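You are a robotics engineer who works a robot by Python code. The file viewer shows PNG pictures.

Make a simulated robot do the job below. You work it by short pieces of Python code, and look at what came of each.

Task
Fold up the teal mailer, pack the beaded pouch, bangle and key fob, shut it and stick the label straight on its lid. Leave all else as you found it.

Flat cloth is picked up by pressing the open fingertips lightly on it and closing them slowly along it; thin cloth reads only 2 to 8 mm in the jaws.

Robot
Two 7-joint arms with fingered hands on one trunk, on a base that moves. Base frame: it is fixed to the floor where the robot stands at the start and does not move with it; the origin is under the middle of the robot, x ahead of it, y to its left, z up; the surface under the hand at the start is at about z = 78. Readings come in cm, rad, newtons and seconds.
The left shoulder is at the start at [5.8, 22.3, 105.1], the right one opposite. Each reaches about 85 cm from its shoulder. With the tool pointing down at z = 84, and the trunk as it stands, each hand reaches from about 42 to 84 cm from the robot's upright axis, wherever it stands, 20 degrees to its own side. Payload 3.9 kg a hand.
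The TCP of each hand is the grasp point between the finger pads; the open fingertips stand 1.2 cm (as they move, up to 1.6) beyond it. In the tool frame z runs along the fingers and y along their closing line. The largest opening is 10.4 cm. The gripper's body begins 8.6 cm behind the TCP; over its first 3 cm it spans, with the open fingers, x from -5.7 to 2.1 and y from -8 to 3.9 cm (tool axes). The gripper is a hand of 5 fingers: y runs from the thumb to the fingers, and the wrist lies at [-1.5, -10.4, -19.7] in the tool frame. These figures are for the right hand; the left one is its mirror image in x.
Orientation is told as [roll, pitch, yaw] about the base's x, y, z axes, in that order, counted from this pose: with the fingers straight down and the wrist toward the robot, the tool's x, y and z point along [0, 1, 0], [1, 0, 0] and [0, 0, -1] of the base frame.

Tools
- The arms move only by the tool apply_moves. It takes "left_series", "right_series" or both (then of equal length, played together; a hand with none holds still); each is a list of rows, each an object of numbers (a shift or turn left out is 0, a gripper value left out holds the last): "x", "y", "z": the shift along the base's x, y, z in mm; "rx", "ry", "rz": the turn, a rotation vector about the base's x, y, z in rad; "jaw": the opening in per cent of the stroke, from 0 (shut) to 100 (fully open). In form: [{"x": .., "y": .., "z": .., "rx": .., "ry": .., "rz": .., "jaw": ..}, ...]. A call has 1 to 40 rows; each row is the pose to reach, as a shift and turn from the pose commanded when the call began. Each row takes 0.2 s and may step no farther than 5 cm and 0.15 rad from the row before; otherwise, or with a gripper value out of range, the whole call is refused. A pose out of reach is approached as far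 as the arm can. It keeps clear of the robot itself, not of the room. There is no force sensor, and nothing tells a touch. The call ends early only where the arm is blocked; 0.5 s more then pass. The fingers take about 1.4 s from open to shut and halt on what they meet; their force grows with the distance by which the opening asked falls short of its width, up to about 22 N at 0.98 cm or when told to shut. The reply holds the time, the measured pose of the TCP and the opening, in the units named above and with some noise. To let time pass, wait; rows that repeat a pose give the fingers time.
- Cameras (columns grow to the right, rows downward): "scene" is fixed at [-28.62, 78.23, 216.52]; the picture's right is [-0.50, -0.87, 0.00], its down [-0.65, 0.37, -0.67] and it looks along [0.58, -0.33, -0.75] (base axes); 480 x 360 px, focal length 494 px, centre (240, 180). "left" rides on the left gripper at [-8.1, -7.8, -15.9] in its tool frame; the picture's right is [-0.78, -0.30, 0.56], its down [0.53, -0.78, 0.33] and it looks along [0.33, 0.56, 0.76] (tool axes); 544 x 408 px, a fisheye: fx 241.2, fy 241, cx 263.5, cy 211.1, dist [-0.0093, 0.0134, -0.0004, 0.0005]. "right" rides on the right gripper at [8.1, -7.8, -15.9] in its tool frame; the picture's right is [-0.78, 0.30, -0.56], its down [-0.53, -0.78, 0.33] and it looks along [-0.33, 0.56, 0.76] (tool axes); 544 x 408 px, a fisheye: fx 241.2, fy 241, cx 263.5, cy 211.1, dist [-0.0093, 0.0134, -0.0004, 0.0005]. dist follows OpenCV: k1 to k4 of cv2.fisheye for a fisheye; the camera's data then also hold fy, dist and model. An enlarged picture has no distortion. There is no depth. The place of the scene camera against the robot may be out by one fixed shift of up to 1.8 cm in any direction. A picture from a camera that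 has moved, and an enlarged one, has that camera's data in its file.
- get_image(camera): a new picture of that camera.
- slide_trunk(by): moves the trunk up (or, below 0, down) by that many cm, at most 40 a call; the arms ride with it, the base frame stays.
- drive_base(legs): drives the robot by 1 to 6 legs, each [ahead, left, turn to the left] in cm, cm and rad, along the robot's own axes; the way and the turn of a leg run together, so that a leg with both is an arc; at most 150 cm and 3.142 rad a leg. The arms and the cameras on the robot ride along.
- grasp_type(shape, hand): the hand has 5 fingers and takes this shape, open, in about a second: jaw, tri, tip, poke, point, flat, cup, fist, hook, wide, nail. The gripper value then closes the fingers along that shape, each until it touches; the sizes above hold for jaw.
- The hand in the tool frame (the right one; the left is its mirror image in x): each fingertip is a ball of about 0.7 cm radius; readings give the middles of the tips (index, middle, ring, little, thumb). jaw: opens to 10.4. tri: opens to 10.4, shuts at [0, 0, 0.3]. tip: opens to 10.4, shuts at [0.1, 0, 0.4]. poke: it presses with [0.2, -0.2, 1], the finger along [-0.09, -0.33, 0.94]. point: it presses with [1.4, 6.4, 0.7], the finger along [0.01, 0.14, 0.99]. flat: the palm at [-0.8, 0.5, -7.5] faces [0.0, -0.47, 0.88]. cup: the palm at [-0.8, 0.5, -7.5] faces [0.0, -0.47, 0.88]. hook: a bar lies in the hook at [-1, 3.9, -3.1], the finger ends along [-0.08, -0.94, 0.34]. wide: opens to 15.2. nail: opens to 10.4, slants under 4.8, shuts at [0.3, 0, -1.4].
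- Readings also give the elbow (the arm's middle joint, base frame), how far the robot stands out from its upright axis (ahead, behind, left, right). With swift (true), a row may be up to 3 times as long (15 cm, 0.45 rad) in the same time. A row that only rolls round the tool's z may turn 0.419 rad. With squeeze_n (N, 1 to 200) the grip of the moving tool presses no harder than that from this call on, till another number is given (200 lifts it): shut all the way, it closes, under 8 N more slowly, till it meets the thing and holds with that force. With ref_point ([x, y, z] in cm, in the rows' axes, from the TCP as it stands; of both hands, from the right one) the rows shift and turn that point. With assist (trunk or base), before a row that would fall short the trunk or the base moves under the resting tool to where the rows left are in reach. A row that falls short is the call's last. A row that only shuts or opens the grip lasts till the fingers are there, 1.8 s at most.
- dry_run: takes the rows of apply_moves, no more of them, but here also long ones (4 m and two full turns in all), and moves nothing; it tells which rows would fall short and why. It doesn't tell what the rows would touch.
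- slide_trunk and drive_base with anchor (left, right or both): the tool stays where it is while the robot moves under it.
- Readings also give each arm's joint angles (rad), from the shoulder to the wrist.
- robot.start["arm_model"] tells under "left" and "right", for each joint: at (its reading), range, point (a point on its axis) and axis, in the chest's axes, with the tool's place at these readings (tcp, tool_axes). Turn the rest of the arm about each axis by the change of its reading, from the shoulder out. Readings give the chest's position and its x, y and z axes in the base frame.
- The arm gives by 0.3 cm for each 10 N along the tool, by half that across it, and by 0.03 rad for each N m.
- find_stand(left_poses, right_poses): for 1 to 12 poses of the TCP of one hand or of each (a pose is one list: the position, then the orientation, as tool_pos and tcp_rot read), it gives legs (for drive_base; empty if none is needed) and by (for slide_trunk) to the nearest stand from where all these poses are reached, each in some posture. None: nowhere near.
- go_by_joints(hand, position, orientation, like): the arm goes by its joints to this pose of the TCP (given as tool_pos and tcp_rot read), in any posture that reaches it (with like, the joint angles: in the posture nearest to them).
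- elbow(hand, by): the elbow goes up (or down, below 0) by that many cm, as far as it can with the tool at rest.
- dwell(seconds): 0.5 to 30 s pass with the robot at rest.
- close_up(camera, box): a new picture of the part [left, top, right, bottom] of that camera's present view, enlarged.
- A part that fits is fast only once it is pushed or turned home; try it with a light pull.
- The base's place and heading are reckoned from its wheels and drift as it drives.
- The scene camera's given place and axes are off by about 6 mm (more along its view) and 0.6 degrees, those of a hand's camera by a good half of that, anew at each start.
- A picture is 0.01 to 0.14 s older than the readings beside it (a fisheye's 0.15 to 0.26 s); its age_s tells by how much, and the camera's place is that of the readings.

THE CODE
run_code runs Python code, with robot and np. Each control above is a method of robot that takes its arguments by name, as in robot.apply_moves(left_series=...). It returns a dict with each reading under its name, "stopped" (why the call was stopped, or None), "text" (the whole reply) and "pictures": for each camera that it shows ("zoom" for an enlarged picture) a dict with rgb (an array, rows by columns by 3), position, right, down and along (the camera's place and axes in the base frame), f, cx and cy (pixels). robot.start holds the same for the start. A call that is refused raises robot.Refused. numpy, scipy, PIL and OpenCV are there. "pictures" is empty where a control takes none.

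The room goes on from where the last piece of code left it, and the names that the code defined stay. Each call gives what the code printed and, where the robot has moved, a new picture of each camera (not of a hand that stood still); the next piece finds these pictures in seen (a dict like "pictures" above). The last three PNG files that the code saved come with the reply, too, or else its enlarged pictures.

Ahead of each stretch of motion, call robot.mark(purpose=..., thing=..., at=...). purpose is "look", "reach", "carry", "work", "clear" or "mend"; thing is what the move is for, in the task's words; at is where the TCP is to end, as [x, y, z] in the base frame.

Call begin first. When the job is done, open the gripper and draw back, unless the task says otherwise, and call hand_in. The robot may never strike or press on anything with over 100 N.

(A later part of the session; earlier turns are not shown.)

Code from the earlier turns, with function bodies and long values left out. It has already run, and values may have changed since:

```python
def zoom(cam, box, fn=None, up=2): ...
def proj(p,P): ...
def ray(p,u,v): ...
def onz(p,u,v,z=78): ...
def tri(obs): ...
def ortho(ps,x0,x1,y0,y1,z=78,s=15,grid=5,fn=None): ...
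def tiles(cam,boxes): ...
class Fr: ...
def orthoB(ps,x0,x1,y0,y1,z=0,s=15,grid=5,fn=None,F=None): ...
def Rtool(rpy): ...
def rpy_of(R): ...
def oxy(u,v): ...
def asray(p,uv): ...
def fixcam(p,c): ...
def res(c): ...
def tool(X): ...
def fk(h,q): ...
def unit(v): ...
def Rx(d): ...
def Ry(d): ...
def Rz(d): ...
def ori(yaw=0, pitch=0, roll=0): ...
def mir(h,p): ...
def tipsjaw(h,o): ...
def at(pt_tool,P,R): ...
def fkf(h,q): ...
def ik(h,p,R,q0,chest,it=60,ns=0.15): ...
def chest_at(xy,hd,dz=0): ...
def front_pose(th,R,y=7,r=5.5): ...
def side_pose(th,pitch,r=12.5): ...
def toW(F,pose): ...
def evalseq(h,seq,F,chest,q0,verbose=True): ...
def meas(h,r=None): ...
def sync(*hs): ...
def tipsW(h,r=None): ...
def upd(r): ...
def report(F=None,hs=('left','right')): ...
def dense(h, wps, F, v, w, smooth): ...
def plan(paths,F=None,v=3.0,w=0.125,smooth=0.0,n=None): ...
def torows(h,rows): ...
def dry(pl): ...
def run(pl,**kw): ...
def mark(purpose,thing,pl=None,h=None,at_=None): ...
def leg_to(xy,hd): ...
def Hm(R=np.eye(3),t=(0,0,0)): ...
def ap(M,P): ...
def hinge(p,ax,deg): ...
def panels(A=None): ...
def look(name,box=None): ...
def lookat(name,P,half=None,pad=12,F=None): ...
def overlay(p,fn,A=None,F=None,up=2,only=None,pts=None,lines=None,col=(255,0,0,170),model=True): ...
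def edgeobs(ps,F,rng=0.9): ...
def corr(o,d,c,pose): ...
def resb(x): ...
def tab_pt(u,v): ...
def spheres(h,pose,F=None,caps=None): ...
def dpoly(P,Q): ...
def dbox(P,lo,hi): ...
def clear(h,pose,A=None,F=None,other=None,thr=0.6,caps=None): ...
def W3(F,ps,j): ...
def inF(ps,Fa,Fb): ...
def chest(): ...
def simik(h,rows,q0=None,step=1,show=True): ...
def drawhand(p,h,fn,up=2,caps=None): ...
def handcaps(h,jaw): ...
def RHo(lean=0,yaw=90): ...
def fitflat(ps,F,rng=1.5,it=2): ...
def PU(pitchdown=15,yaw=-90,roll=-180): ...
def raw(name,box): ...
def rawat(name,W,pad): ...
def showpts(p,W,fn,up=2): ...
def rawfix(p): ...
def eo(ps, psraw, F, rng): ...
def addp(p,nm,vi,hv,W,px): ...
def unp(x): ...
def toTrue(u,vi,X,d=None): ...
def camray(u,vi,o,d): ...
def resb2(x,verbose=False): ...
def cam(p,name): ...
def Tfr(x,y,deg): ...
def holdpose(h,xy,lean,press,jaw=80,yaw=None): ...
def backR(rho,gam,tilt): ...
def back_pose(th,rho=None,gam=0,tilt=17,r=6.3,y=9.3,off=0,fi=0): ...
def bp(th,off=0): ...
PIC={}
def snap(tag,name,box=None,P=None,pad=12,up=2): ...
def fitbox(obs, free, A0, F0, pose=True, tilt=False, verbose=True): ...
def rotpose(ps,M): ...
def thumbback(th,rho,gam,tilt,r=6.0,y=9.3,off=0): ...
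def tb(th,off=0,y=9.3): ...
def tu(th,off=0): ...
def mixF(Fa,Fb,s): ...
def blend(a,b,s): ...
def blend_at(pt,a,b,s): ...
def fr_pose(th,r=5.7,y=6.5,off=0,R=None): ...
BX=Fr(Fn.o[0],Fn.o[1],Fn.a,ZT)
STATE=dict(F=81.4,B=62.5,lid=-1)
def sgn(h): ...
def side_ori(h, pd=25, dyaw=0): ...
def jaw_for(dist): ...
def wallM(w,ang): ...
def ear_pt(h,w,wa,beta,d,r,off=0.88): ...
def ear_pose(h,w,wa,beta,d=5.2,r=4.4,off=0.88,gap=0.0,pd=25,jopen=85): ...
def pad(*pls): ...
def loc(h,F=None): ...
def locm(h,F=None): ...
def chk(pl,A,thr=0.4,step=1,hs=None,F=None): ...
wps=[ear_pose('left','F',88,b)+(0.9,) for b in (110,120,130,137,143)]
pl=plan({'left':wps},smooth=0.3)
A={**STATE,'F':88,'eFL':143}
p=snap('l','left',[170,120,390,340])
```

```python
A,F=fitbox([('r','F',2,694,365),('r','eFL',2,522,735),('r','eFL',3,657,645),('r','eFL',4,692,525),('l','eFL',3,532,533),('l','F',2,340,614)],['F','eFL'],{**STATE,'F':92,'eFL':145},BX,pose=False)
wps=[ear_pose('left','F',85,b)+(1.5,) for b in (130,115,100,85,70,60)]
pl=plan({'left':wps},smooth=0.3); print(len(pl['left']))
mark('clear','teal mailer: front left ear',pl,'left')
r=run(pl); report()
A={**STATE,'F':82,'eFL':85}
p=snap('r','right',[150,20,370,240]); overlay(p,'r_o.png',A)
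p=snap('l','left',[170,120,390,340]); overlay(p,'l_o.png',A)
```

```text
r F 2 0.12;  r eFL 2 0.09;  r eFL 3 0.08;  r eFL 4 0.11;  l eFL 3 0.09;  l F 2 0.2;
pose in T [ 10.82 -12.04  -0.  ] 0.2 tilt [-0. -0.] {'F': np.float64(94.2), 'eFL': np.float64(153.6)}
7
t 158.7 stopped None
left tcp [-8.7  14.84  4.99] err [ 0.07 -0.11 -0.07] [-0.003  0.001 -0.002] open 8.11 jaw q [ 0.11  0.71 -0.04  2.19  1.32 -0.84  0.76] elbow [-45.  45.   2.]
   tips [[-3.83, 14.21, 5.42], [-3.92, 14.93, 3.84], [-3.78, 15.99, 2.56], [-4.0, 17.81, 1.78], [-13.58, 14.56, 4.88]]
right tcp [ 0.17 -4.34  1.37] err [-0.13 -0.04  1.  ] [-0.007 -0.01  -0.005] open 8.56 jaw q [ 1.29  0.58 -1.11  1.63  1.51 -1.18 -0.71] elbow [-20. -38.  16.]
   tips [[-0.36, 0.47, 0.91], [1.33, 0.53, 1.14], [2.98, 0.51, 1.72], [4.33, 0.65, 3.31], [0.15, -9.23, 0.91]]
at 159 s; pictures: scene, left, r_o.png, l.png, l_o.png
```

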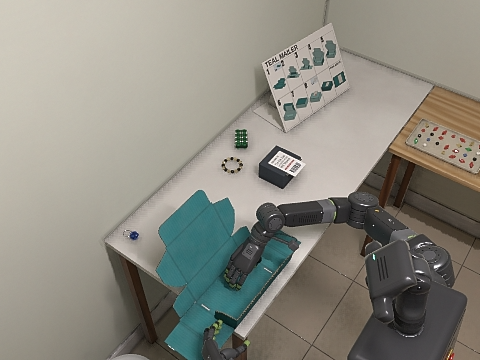

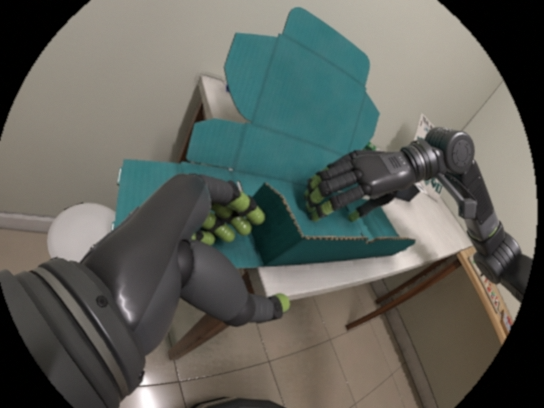

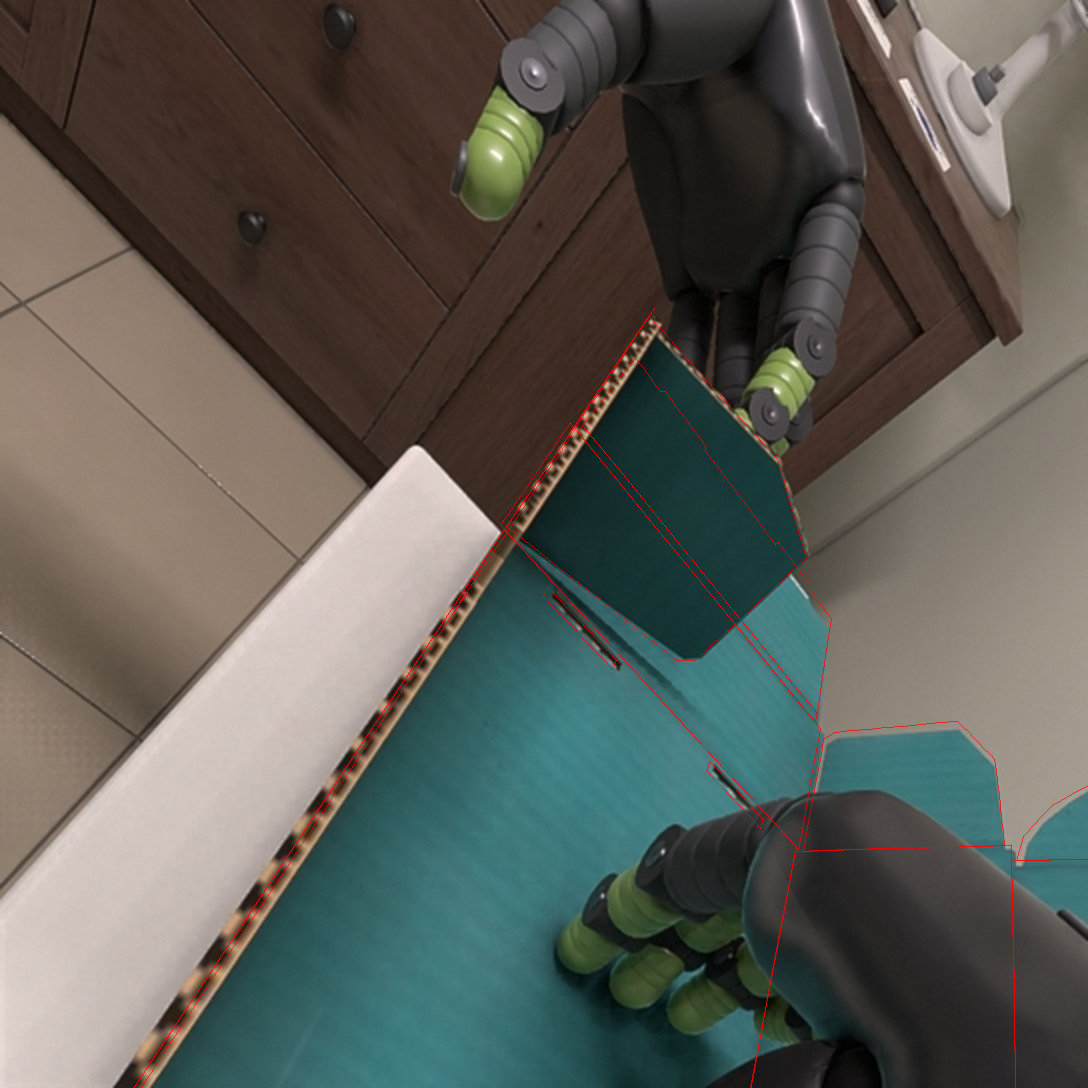

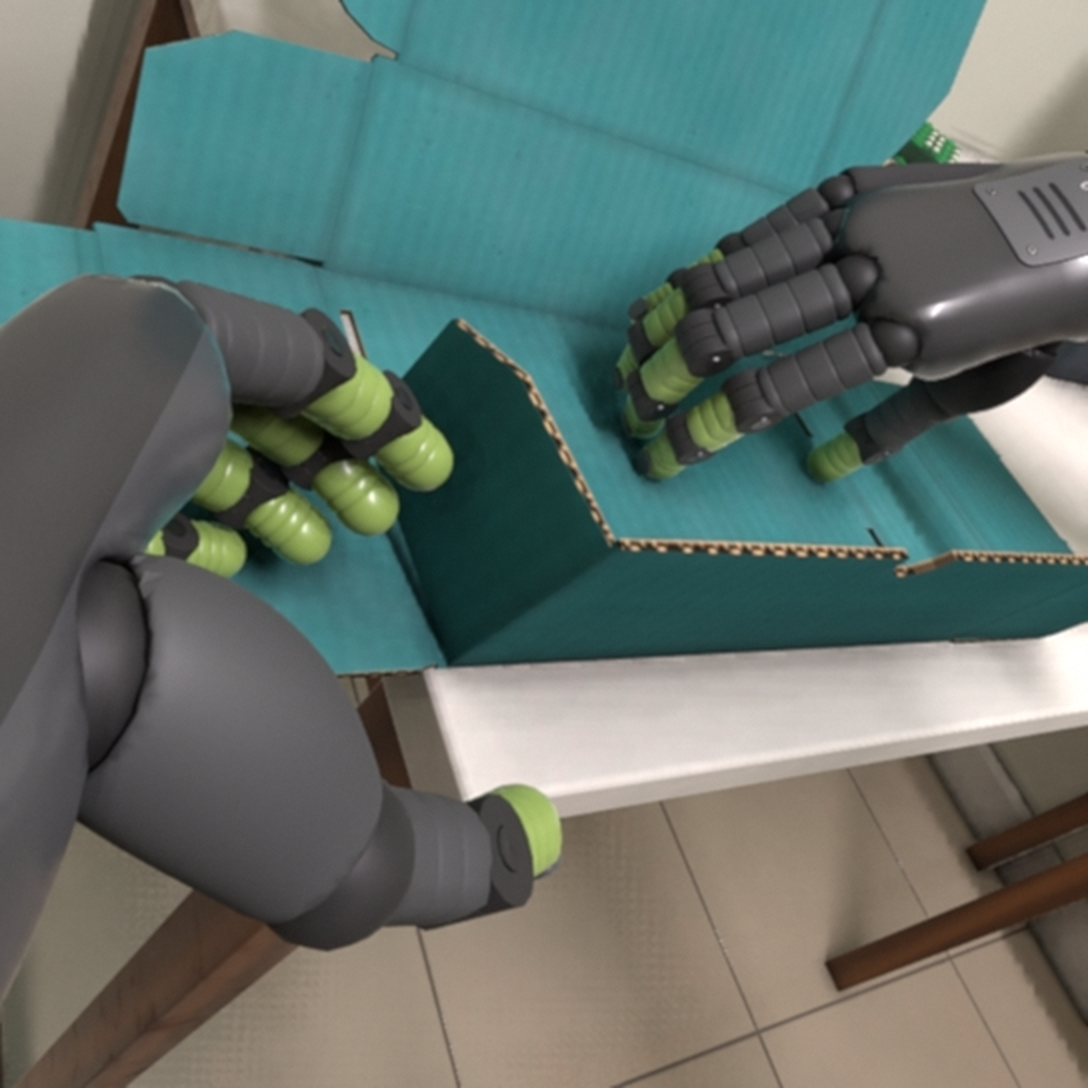

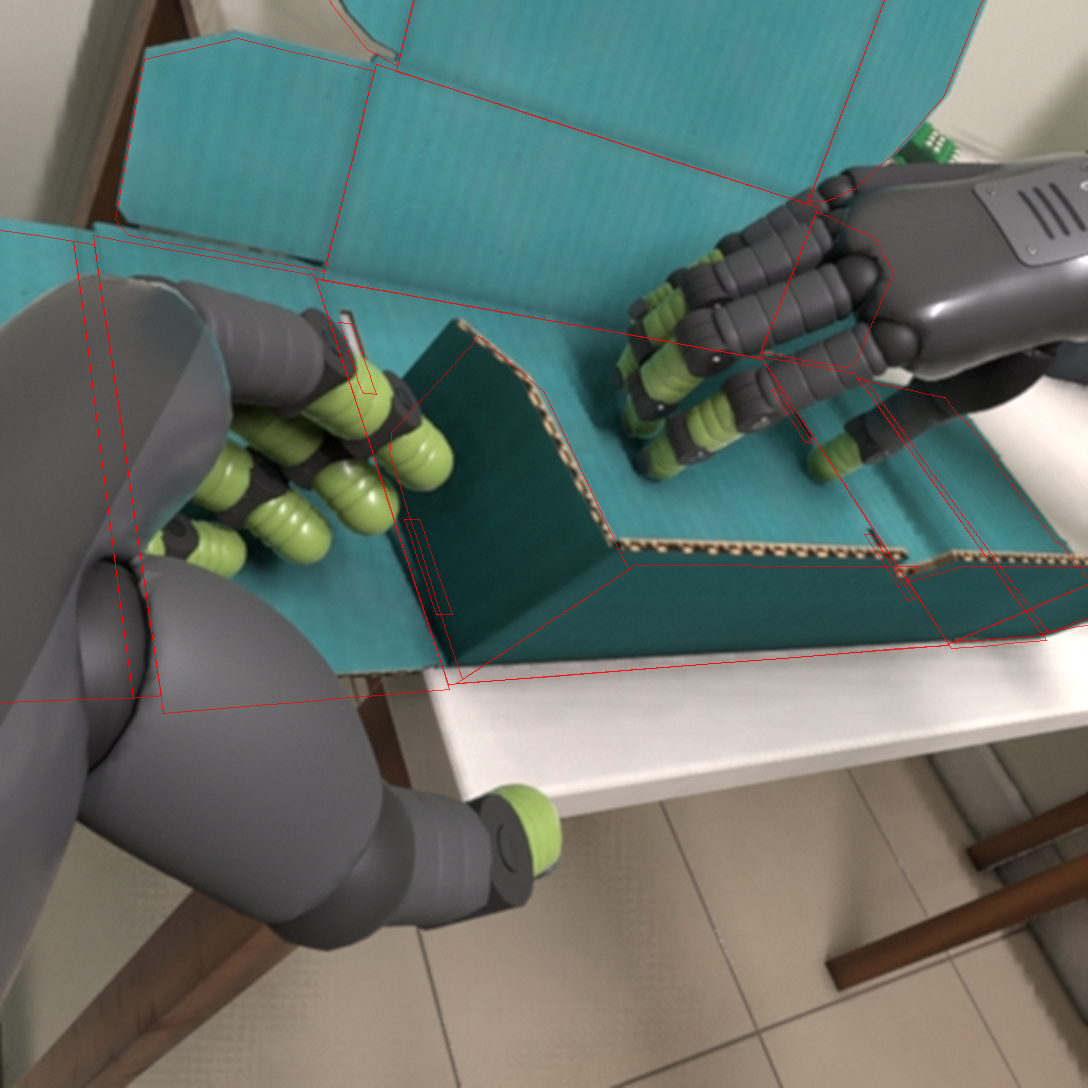

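```python
STATE.update(F=82,eFL=85)
def wa_of(b): return float(np.interp(b,[0,20,40,60],[66,73,79,84]))
for b in (0,20,40,60,90,120,140,150):
    ps=ear_pose('left','B',wa_of(b),b,r=4.5); p,R,j=ps
    print(b,p.round(2),round(j,1),(tipsjaw('left',j*0.104)@R.T+p).round(1).tolist(), clear('left',W3(BX,ps,j),{**STATE,'B':wa_of(b),'eBL':b},other=(*meas('right'),80),thr=0.3))
e0=ear_pose('left','B',62,0,r=5.0,off=2.0); Rl=e0[1]; print(e0[0])
l0=loc('left')
wps=[(np.array([-4,19.0,5.8]),Rl,80),(np.array([2,20.6,6.0]),Rl,80),(np.array([14.5,20.8,5.2]),Rl,80),(np.array([17.3,19.8,4.6]),Rl,80),(e0[0],Rl,85,1.6)]
pl=plan({'left':wps},smooth=0.7); print(len(pl['left']))
chk(pl,STATE,thr=0.9); simik('left',pl['left']); 
```

```text
0 [15.31 16.69  3.94] 85 [[20.4, 16.2, 4.4], [20.4, 16.8, 2.8], [20.5, 17.9, 1.4], [20.3, 20.1, 0.8], [10.1, 16.5, 3.9]] ['eBL:t1 -0.8']
20 [13.08 16.68  4.77] 85 [[18.2, 16.1, 5.2], [18.2, 16.8, 3.6], [18.3, 17.9, 2.2], [18.1, 20.1, 1.6], [7.9, 16.5, 4.7]] ['eBL:td -0.0']
40 [10.92 16.04  5.12] 85 [[16.0, 15.5, 5.5], [16.0, 16.1, 4.0], [16.1, 17.2, 2.6], [15.9, 19.5, 2.0], [5.7, 15.8, 5.0]] ['eBL:td -0.0']
60 [ 8.93 14.86  5.09] 81.6 [[13.9, 14.3, 5.5], [13.9, 15.0, 3.9], [14.0, 16.0, 2.6], [13.8, 18.3, 2.0], [3.9, 14.7, 5.0]] ['eBL:td -0.0']
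90 [ 6.46 12.4   5.22] 55.6 [[10.1, 11.8, 5.6], [10.1, 12.5, 4.1], [10.2, 13.6, 2.7], [10.1, 15.6, 2.0], [2.8, 12.2, 5.1]] ['eBL:td -0.0']
120 [6.01 9.7  5.2 ] 41.8 [[8.9, 9.1, 5.6], [8.9, 9.8, 4.0], [9.0, 10.9, 2.7], [9.0, 12.8, 2.0], [3.1, 9.5, 5.1]] ['B:f0d -0.1', 'eBL:td -0.0', 'dL:f0p -0.1']
140 [6.47 8.12 5.11] 32.8 [[8.9, 7.5, 5.5], [8.9, 8.2, 3.9], [9.0, 9.3, 2.6], [9.0, 11.2, 1.9], [4.0, 7.9, 5.0]] ['B:f0d -0.1', 'eBL:td -0.0', 'dL:palm0 -1.1']
150 [6.79 7.48 5.04] 26.5 [[8.9, 6.9, 5.4], [8.9, 7.6, 3.9], [9.0, 8.6, 2.6], [9.0, 10.5, 1.8], [4.6, 7.2, 4.9]] ['B:f0d -0.1', 'eBL:td -0.0', 'dL:palm0 -1.3']
[16.791 16.695  3.667]
13
11 left ['eBL:t1 0.7']
12 left ['eBL:t1 0.4']
simik left worst margin,row,joint,err (np.float64(0.37), 0, 4, np.float64(0.0)) end q [ 0.94  0.41 -0.3   1.07  1.5  -0.98  0.24]
at 159 s; pictures: none, as the robot has not moved
```

```python
for pd in (18,12,8):
  for b in (0,20,90,120,140,150):
    ps=ear_pose('left','B',wa_of(b),b,r=4.5,pd=pd); p,R,j=ps
    print(pd,b,p.round(2),round(j,1),(tipsjaw('left',j*0.104)@R.T+p).round(1)[3:].tolist(), clear('left',W3(BX,ps,j),{**STATE,'B':wa_of(b),'eBL':b},other=(*meas('right'),80),thr=0.5))
print(clear('right',(*meas('right'),80),{**STATE,'B':90},thr=2))
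```

```text
18 0 [15.31 16.7   3.92] 85 [[20.3, 19.7, 0.4], [10.1, 16.5, 3.9]] ['eBL:t1 -0.7']
18 20 [13.08 16.69  4.75] 85 [[18.1, 19.7, 1.2], [7.9, 16.5, 4.7]] ['eBL:td -0.0']
18 90 [ 6.46 12.41  5.19] 55.6 [[10.1, 15.2, 1.6], [2.8, 12.2, 5.1]] ['eBL:td -0.0']
18 120 [6.01 9.71 5.17] 41.8 [[9.0, 12.4, 1.6], [3.1, 9.5, 5.1]] ['B:f0d -0.1', 'eBL:td -0.0', 'dL:f0p 0.4']
18 140 [6.47 8.14 5.08] 32.8 [[9.0, 10.8, 1.5], [4.0, 7.9, 5.0]] ['B:f0d -0.1', 'eBL:td -0.0', 'dL:palm0 -0.2']
18 150 [6.79 7.5  5.01] 26.5 [[9.0, 10.1, 1.4], [4.6, 7.2, 4.9]] ['B:f0d -0.1', 'eBL:td -0.0', 'dL:palm0 -0.6']
12 0 [15.31 16.71  3.9 ] 85 [[20.3, 19.4, 0.1], [10.1, 16.5, 3.9]] ['eBL:t1 -0.6']
12 20 [13.08 16.7   4.73] 85 [[18.1, 19.3, 0.9], [7.9, 16.5, 4.7]] ['eBL:td -0.0']
12 90 [ 6.46 12.42  5.17] 55.6 [[10.1, 14.9, 1.3], [2.8, 12.2, 5.1]] ['eBL:td -0.0']
12 120 [6.01 9.71 5.15] 41.8 [[9.0, 12.1, 1.3], [3.1, 9.5, 5.1]] ['B:f0d -0.1', 'eBL:td -0.0']
12 140 [6.47 8.14 5.05] 32.8 [[9.0, 10.4, 1.2], [4.0, 7.9, 5.0]] ['table:f3d 0.4', 'B:f0d -0.1', 'eBL:td -0.0', 'dL:f0p 0.5']
12 150 [6.79 7.5  4.98] 26.5 [[9.0, 9.7, 1.1], [4.6, 7.2, 4.9]] ['table:f3d 0.3', 'B:f0d -0.1', 'eBL:td -0.0', 'dL:palm0 0.1']
8 0 [15.31 16.71  3.88] 85 [[20.3, 19.1, -0.1], [10.1, 16.5, 3.9]] ['eBL:t1 -0.5']
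8 20 [13.08 16.7   4.71] 85 [[18.1, 19.1, 0.7], [7.9, 16.5, 4.7]] ['eBL:td -0.0']
8 90 [ 6.46 12.42  5.15] 55.6 [[10.1, 14.6, 1.2], [2.8, 12.2, 5.1]] ['eBL:td -0.0', 'iL:palm3 0.4']
8 120 [6.01 9.72 5.13] 41.8 [[9.0, 11.8, 1.1], [3.1, 9.5, 5.1]] ['table:f3d 0.3', 'B:f0d -0.1', 'eBL:td -0.0', 'oL:palm3 0.2', 'sL:palm3 0.3', 'iL:palm3 0.5']
8 140 [6.47 8.15 5.03] 32.8 [[9.0, 10.2, 1.0], [4.0, 7.9, 5.0]] ['table:f3d 0.2', 'B:f0d -0.1', 'eBL:td -0.0', 'oL:palm3 0.1']
8 150 [6.79 7.51 4.96] 26.5 [[9.0, 9.5, 1.0], [4.6, 7.2, 4.9]] ['table:f3d 0.2', 'B:f0d -0.1', 'eBL:td -0.0', 'oL:palm3 0.1']
['table:f0d 0.2', 'base:f0d 0.0', 'oR:td 1.6']
at 159 s; pictures: none, as the robot has not moved
```

```python
def pd_of(b): return float(np.interp(b,[0,100],[22,14]))
e0=ear_pose('left','B',62,0,r=5.2,off=2.2,pd=22); 
wps=[(np.array([-4,19.0,5.8]),Rl,80),(np.array([2,20.6,6.0]),Rl,80),(np.array([14.5,20.8,5.2]),Rl,80),(np.array([17.5,19.8,4.6]),e0[1],80),(e0[0],e0[1],85,1.6)]
pl=plan({'left':wps},smooth=0.7); chk(pl,STATE,thr=0.6)
mark('reach','teal mailer: back left ear',pl,'left'); r=run(pl)
wps=[ear_pose('left','B',wa_of(b),b,r=4.6,pd=pd_of(b))+(1.2,) for b in range(0,101,10)]
pl=plan({'left':wps},smooth=0.3); print(len(pl['left']))
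mark('work','teal mailer: fold back left ear in',pl,'left')
r=run(pl); report()
A={**STATE,'B':75,'eBL':100}
p=snap('s','scene',[165,170,325,360]); overlay(p,'s_o.png',A)
p=snap('r','right',[200,40,460,300]); overlay(p,'r_o.png',A)
p=look('left',[140,60,440,360]); PIC['l']=p; overlay(p,'l_o.png',A)
```

```text
13
t 164.8 stopped None
left tcp [ 6.26 11.37  5.01] err [ 0.15 -0.13 -0.28] [ 0.004  0.003 -0.009] open 4.63 jaw q [ 0.57  0.44 -0.23  1.61  1.48 -0.85  0.52] elbow [-32.  37.   0.]
   tips [[9.23, 10.83, 5.46], [9.43, 11.21, 3.8], [9.57, 12.06, 2.37], [9.71, 13.54, 1.23], [3.66, 11.16, 4.97]]
right tcp [ 0.19 -4.25  1.32] err [-0.11  0.05  0.95] [-0.001 -0.006 -0.008] open 8.13 jaw q [ 1.29  0.58 -1.11  1.63  1.52 -1.18 -0.71] elbow [-20. -38.  15.]
   tips [[-0.35, 0.48, 0.92], [1.35, 0.55, 1.13], [3.01, 0.59, 1.69], [4.37, 0.72, 3.28], [0.25, -9.26, 0.94]]
at 165 s; pictures: scene, right, left, r.png, r_o.png, l_o.png
```

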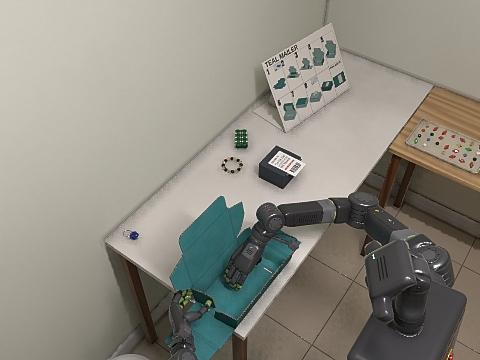

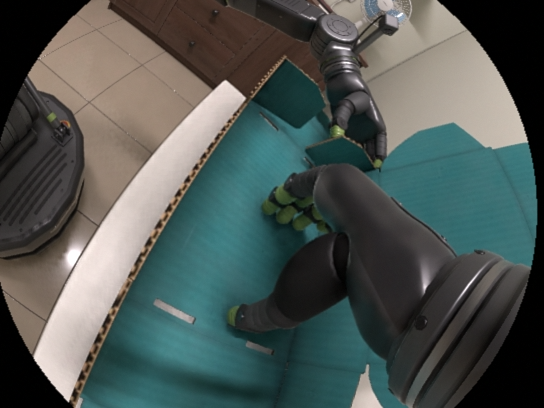

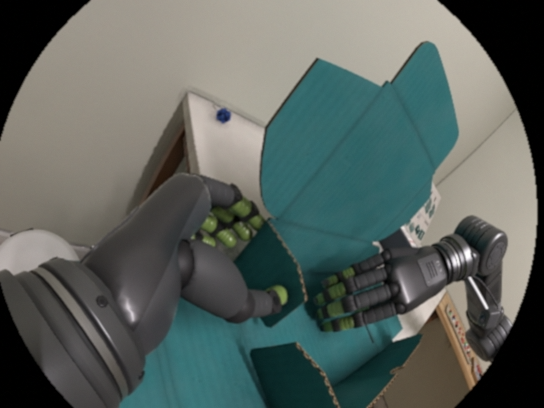

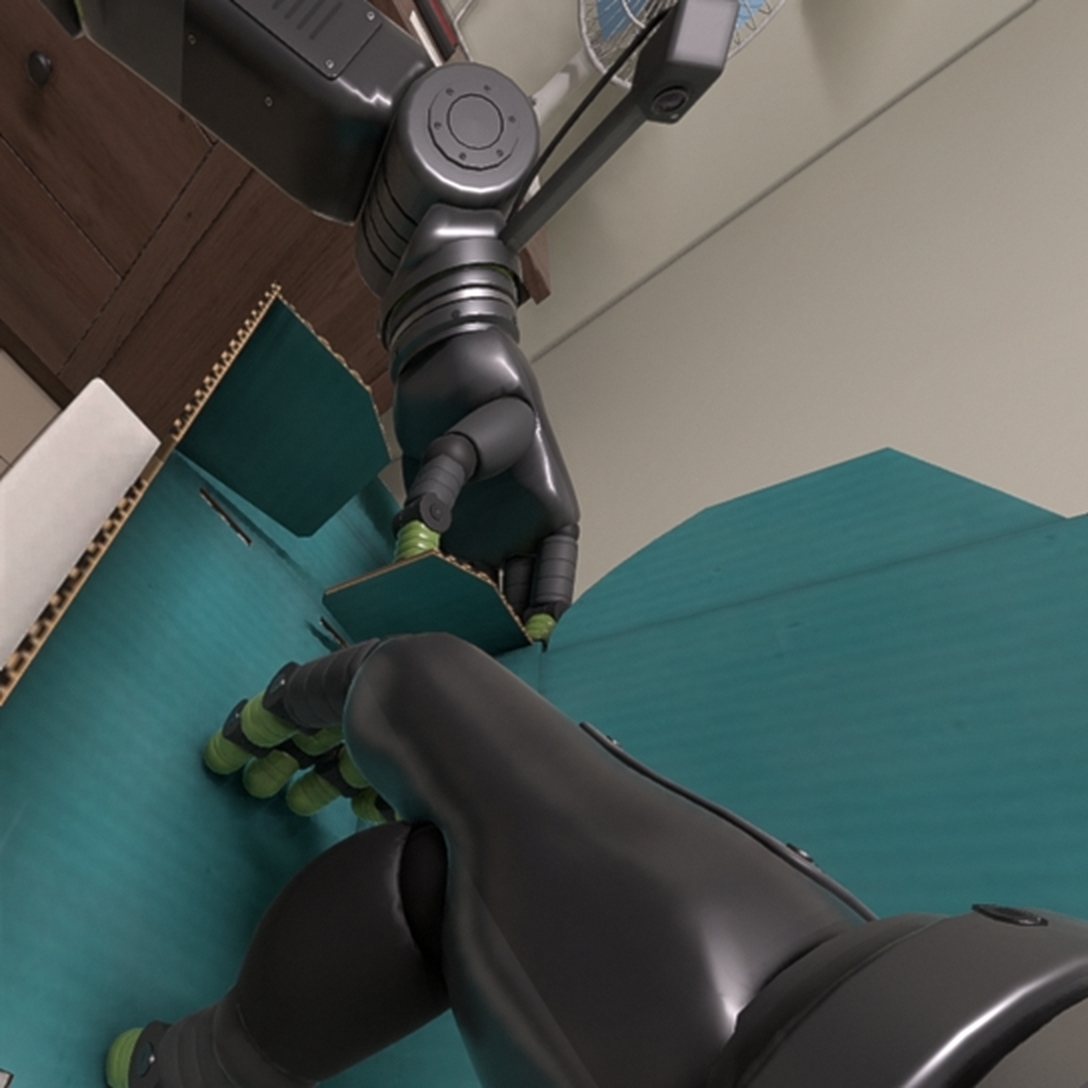

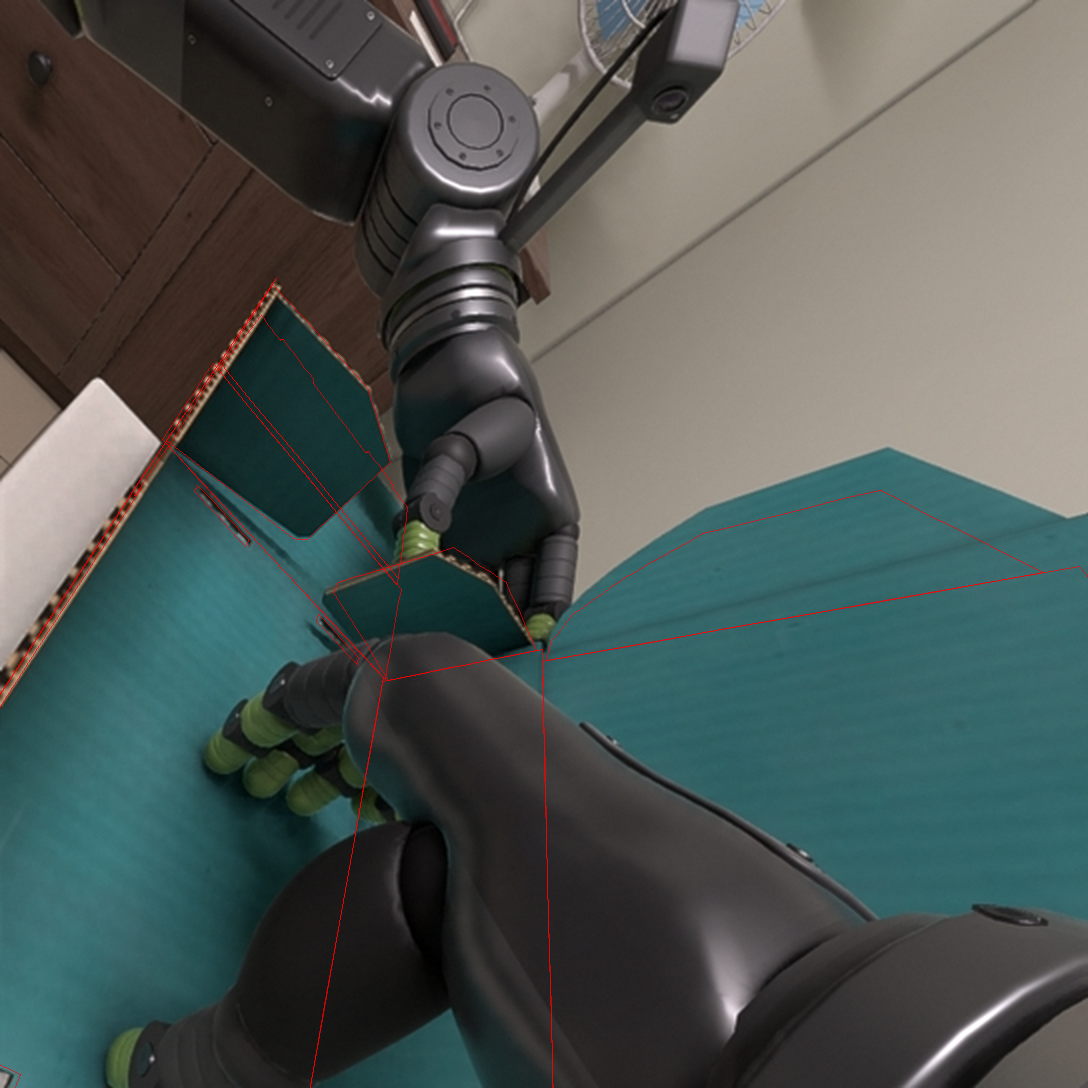

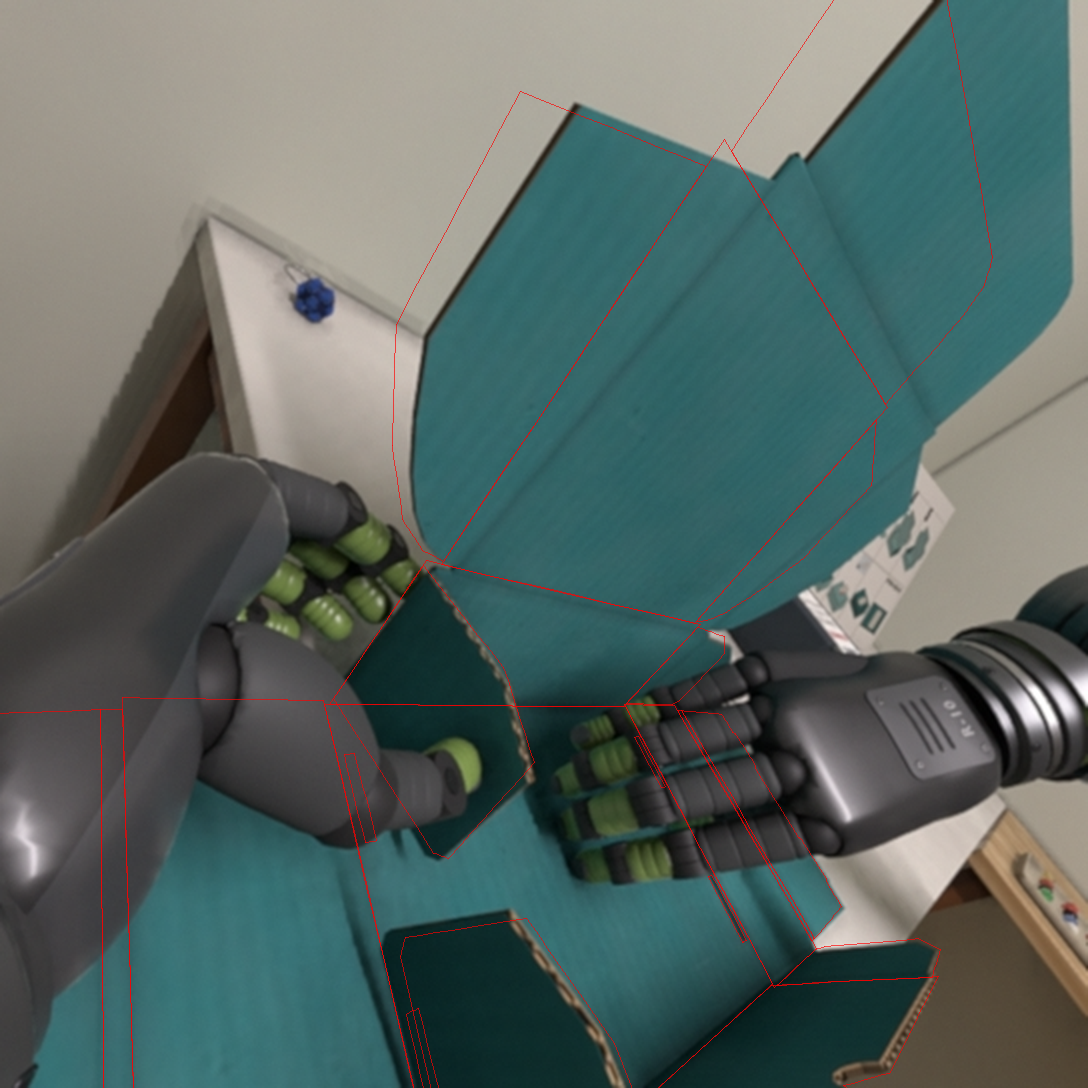

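```python
wps=[ear_pose('left','B',84,b,r=4.6,pd=14)+(0.9,) for b in (110,120,130,138,145)]
pl=plan({'left':wps},smooth=0.3); print(len(pl['left']))
mark('work','teal mailer: fold back left ear in',pl,'left')
r=run(pl); report()
A={**STATE,'B':84,'eBL':145}
p=snap('s','scene',[165,240,265,340]); overlay(p,'s_o.png',A)
p=snap('r','right',[260,90,420,250]); overlay(p,'r_o.png',A)
p=snap('l','left',[170,150,370,350]); overlay(p,'l_o.png',A)
```

```text
6
t 166.7 stopped None
left tcp [6.87 7.79 4.95] err [ 0.24 -0.01 -0.18] [ 0.004  0.003 -0.009] open 2.91 jaw q [ 0.6   0.39 -0.29  1.61  1.39 -0.81  0.57] elbow [-32.  35.  -0.]
   tips [[9.01, 7.36, 5.47], [9.09, 7.74, 3.77], [9.1, 8.49, 2.34], [9.25, 10.02, 0.96], [5.52, 7.64, 5.02]]
right tcp [ 0.19 -4.24  1.32] err [-0.11  0.06  0.95] [-0.001 -0.006 -0.008] open 8.13 jaw q [ 1.29  0.58 -1.11  1.63  1.52 -1.18 -0.71] elbow [-20. -38.  15.]
   tips [[-0.34, 0.49, 0.92], [1.35, 0.56, 1.13], [3.02, 0.6, 1.69], [4.38, 0.73, 3.28], [0.31, -9.27, 1.05]]
at 167 s; pictures: scene, left, r_o.png, l.png, l_o.png
```

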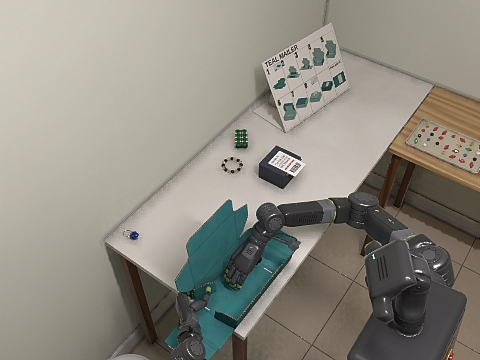

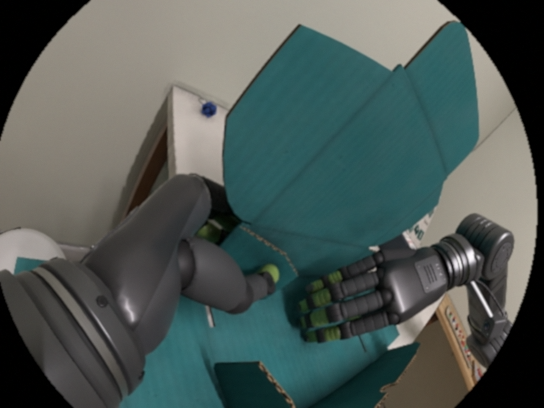

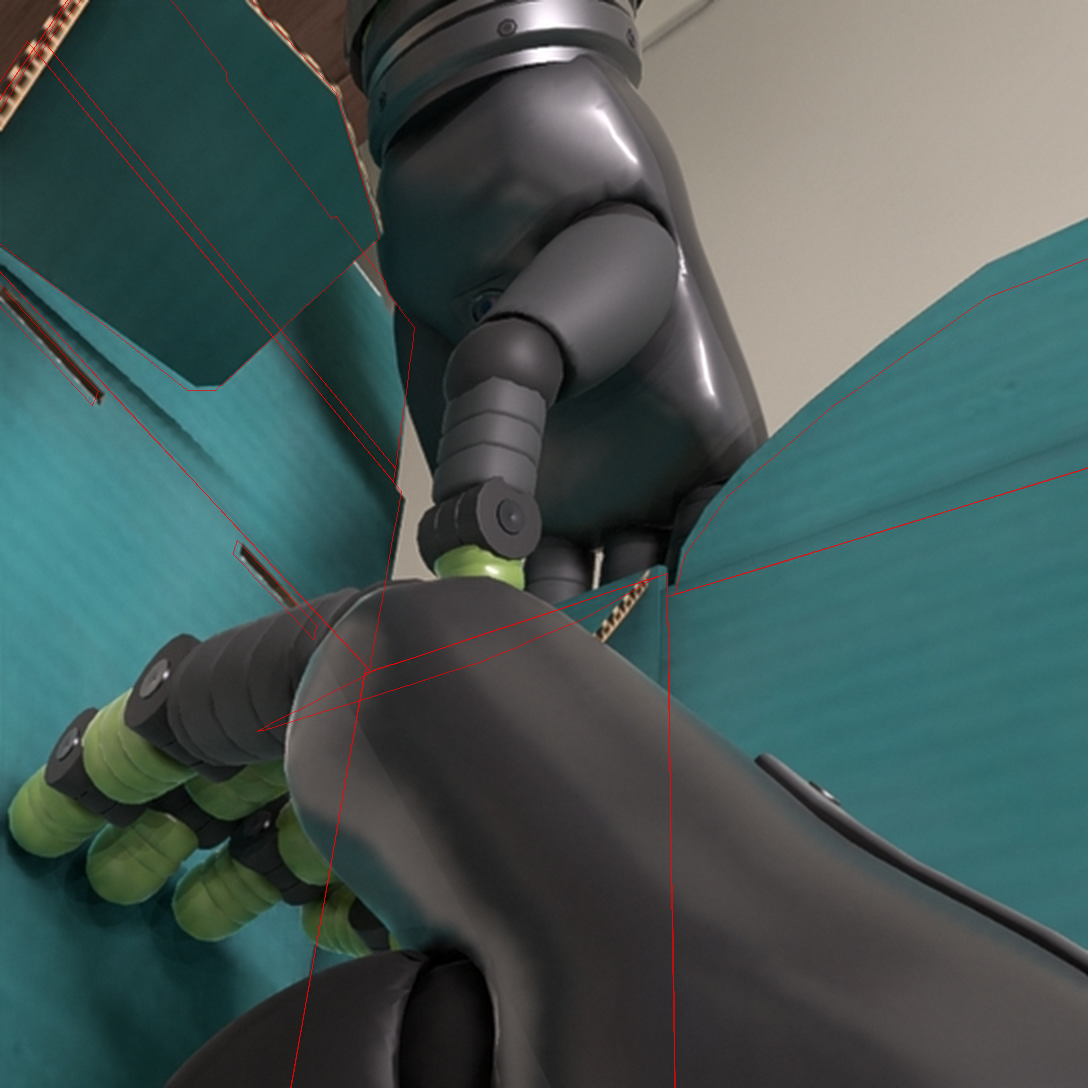

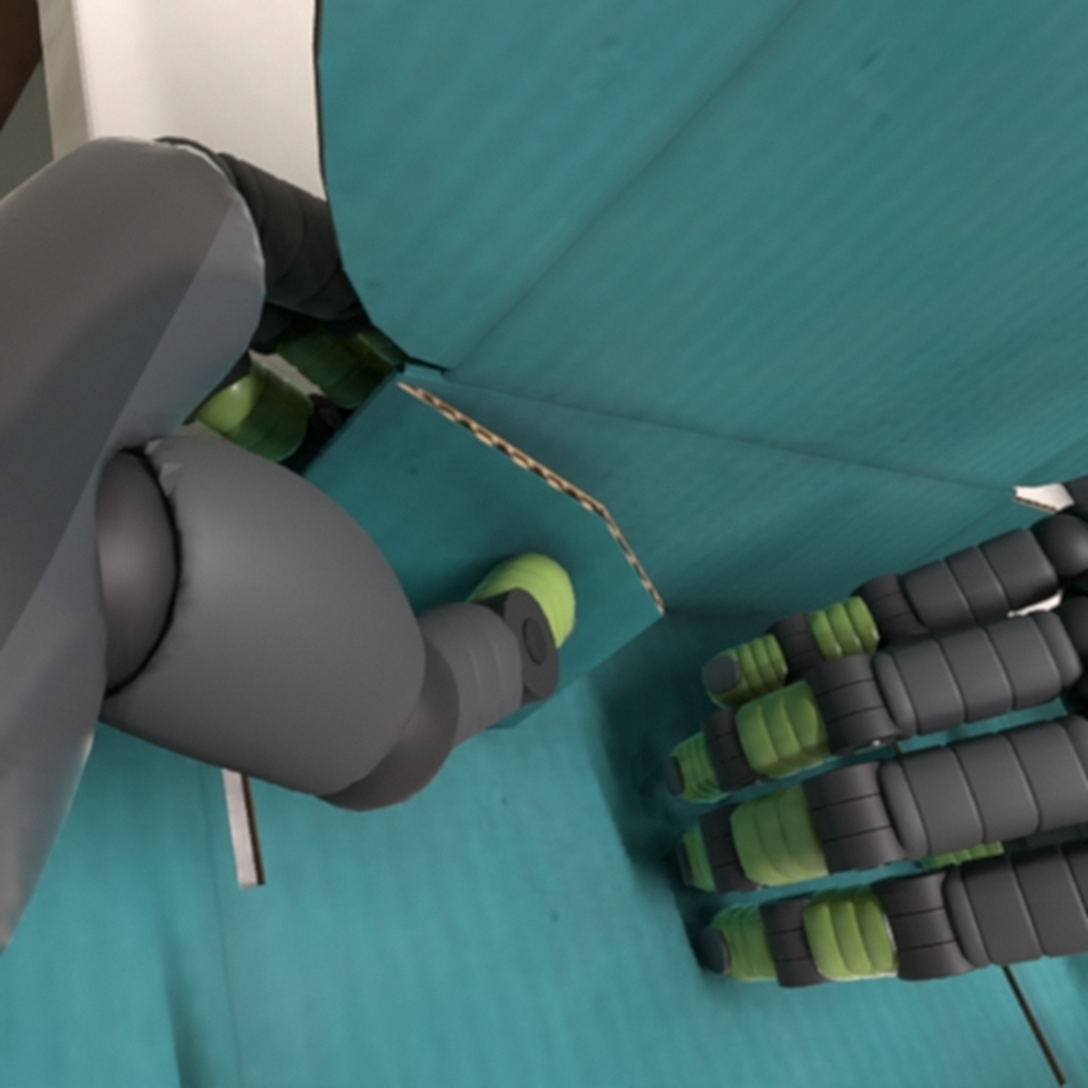

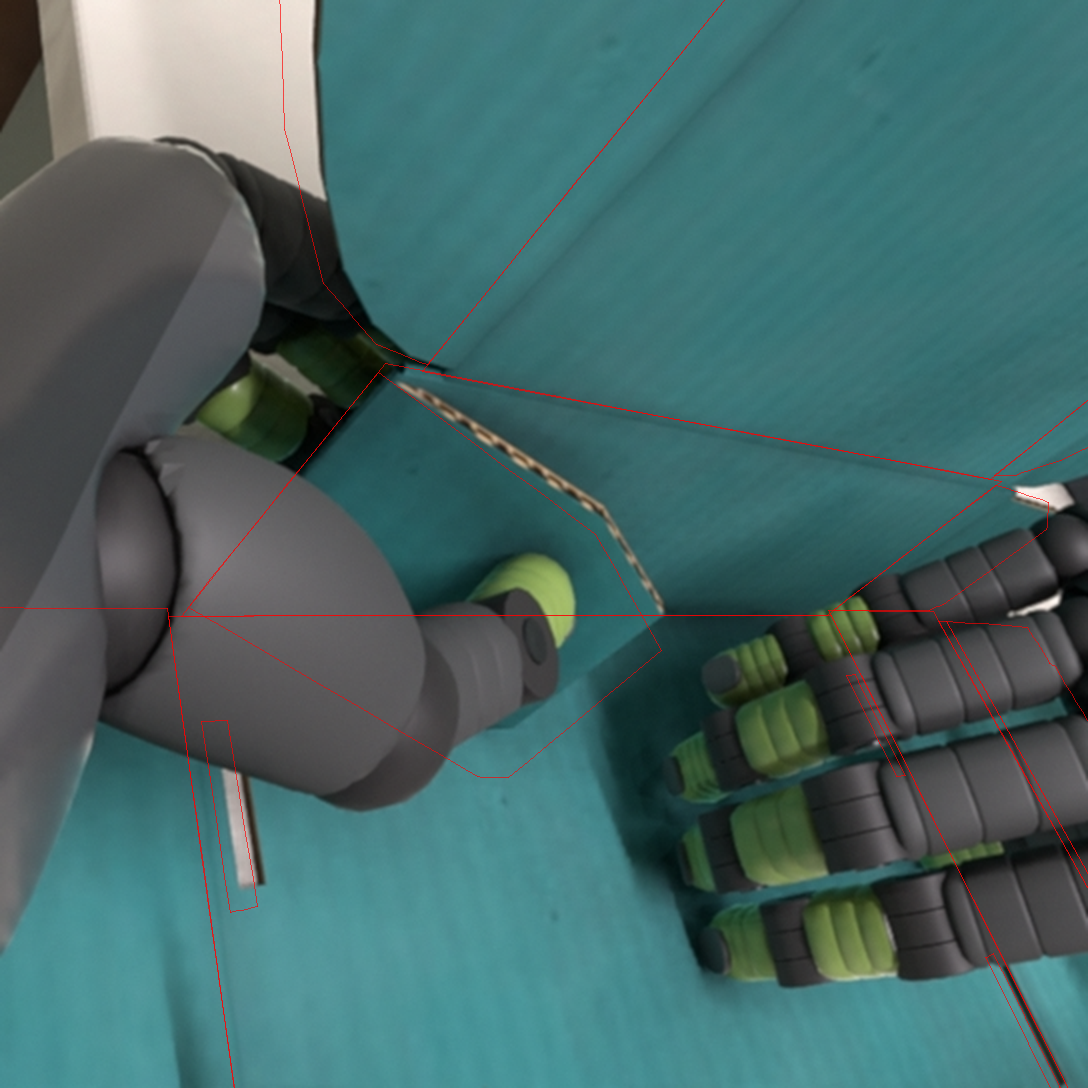

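```python
A,F=fitbox([('l','eBL',3,664,612),('l','eBL',4,606,510),('l','B',2,402,368),('r','B',2,664,567)],['B','eBL'],{**STATE,'B':84,'eBL':150},BX,pose=False)
wps=[ear_pose('left','B',wa,b,r=4.6,pd=pd)+(1.4,) for b,wa,pd in ((130,84,14),(115,82,14),(100,78,16),(85,74,18),(70,70,20),(58,68,22))]
pl=plan({'left':wps},smooth=0.3); print(len(pl['left']))
mark('clear','teal mailer: back left ear',pl,'left')
r=run(pl); report()
A={**STATE,'B':63,'eBL':85}
p=snap('s','scene',[155,190,315,360]); overlay(p,'s_o.png',A)
p=snap('r','right',[220,50,420,250]); overlay(p,'r_o.png',A)
p=look('left',[150,130,400,380]); PIC['l']=p; overlay(p,'l_o.png',A)
```

```text
l eBL 3 0.11;  l eBL 4 0.16;  l B 2 0.21;  r B 2 0.01;
pose in T [ 10.81 -12.05   0.  ] 0.2 tilt [ 0. -0.] {'B': np.float64(85.5), 'eBL': np.float64(154.3)}
8
t 168.9 stopped None
left tcp [10.92 14.85  5.77] err [ 0.18 -0.15 -0.15] [ 0.001  0.001 -0.004] open 8.94 jaw q [ 0.75  0.48 -0.26  1.44  1.45 -0.95  0.47] elbow [-28.  38.   3.]
   tips [[16.01, 14.22, 6.17], [16.04, 14.83, 4.62], [16.08, 15.91, 3.1], [15.92, 17.85, 2.42], [5.66, 14.59, 5.62]]
right tcp [ 0.2  -4.24  1.32] err [-0.1   0.06  0.95] [ 0.    -0.009 -0.004] open 8.12 jaw q [ 1.29  0.58 -1.11  1.63  1.52 -1.18 -0.71] elbow [-20. -38.  15.]
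   tips [[-0.35, 0.48, 0.93], [1.34, 0.56, 1.14], [3.01, 0.6, 1.7], [4.36, 0.74, 3.29], [0.34, -9.28, 1.05]]
at 169 s; pictures: scene, left, r.png, r_o.png, l_o.png
```

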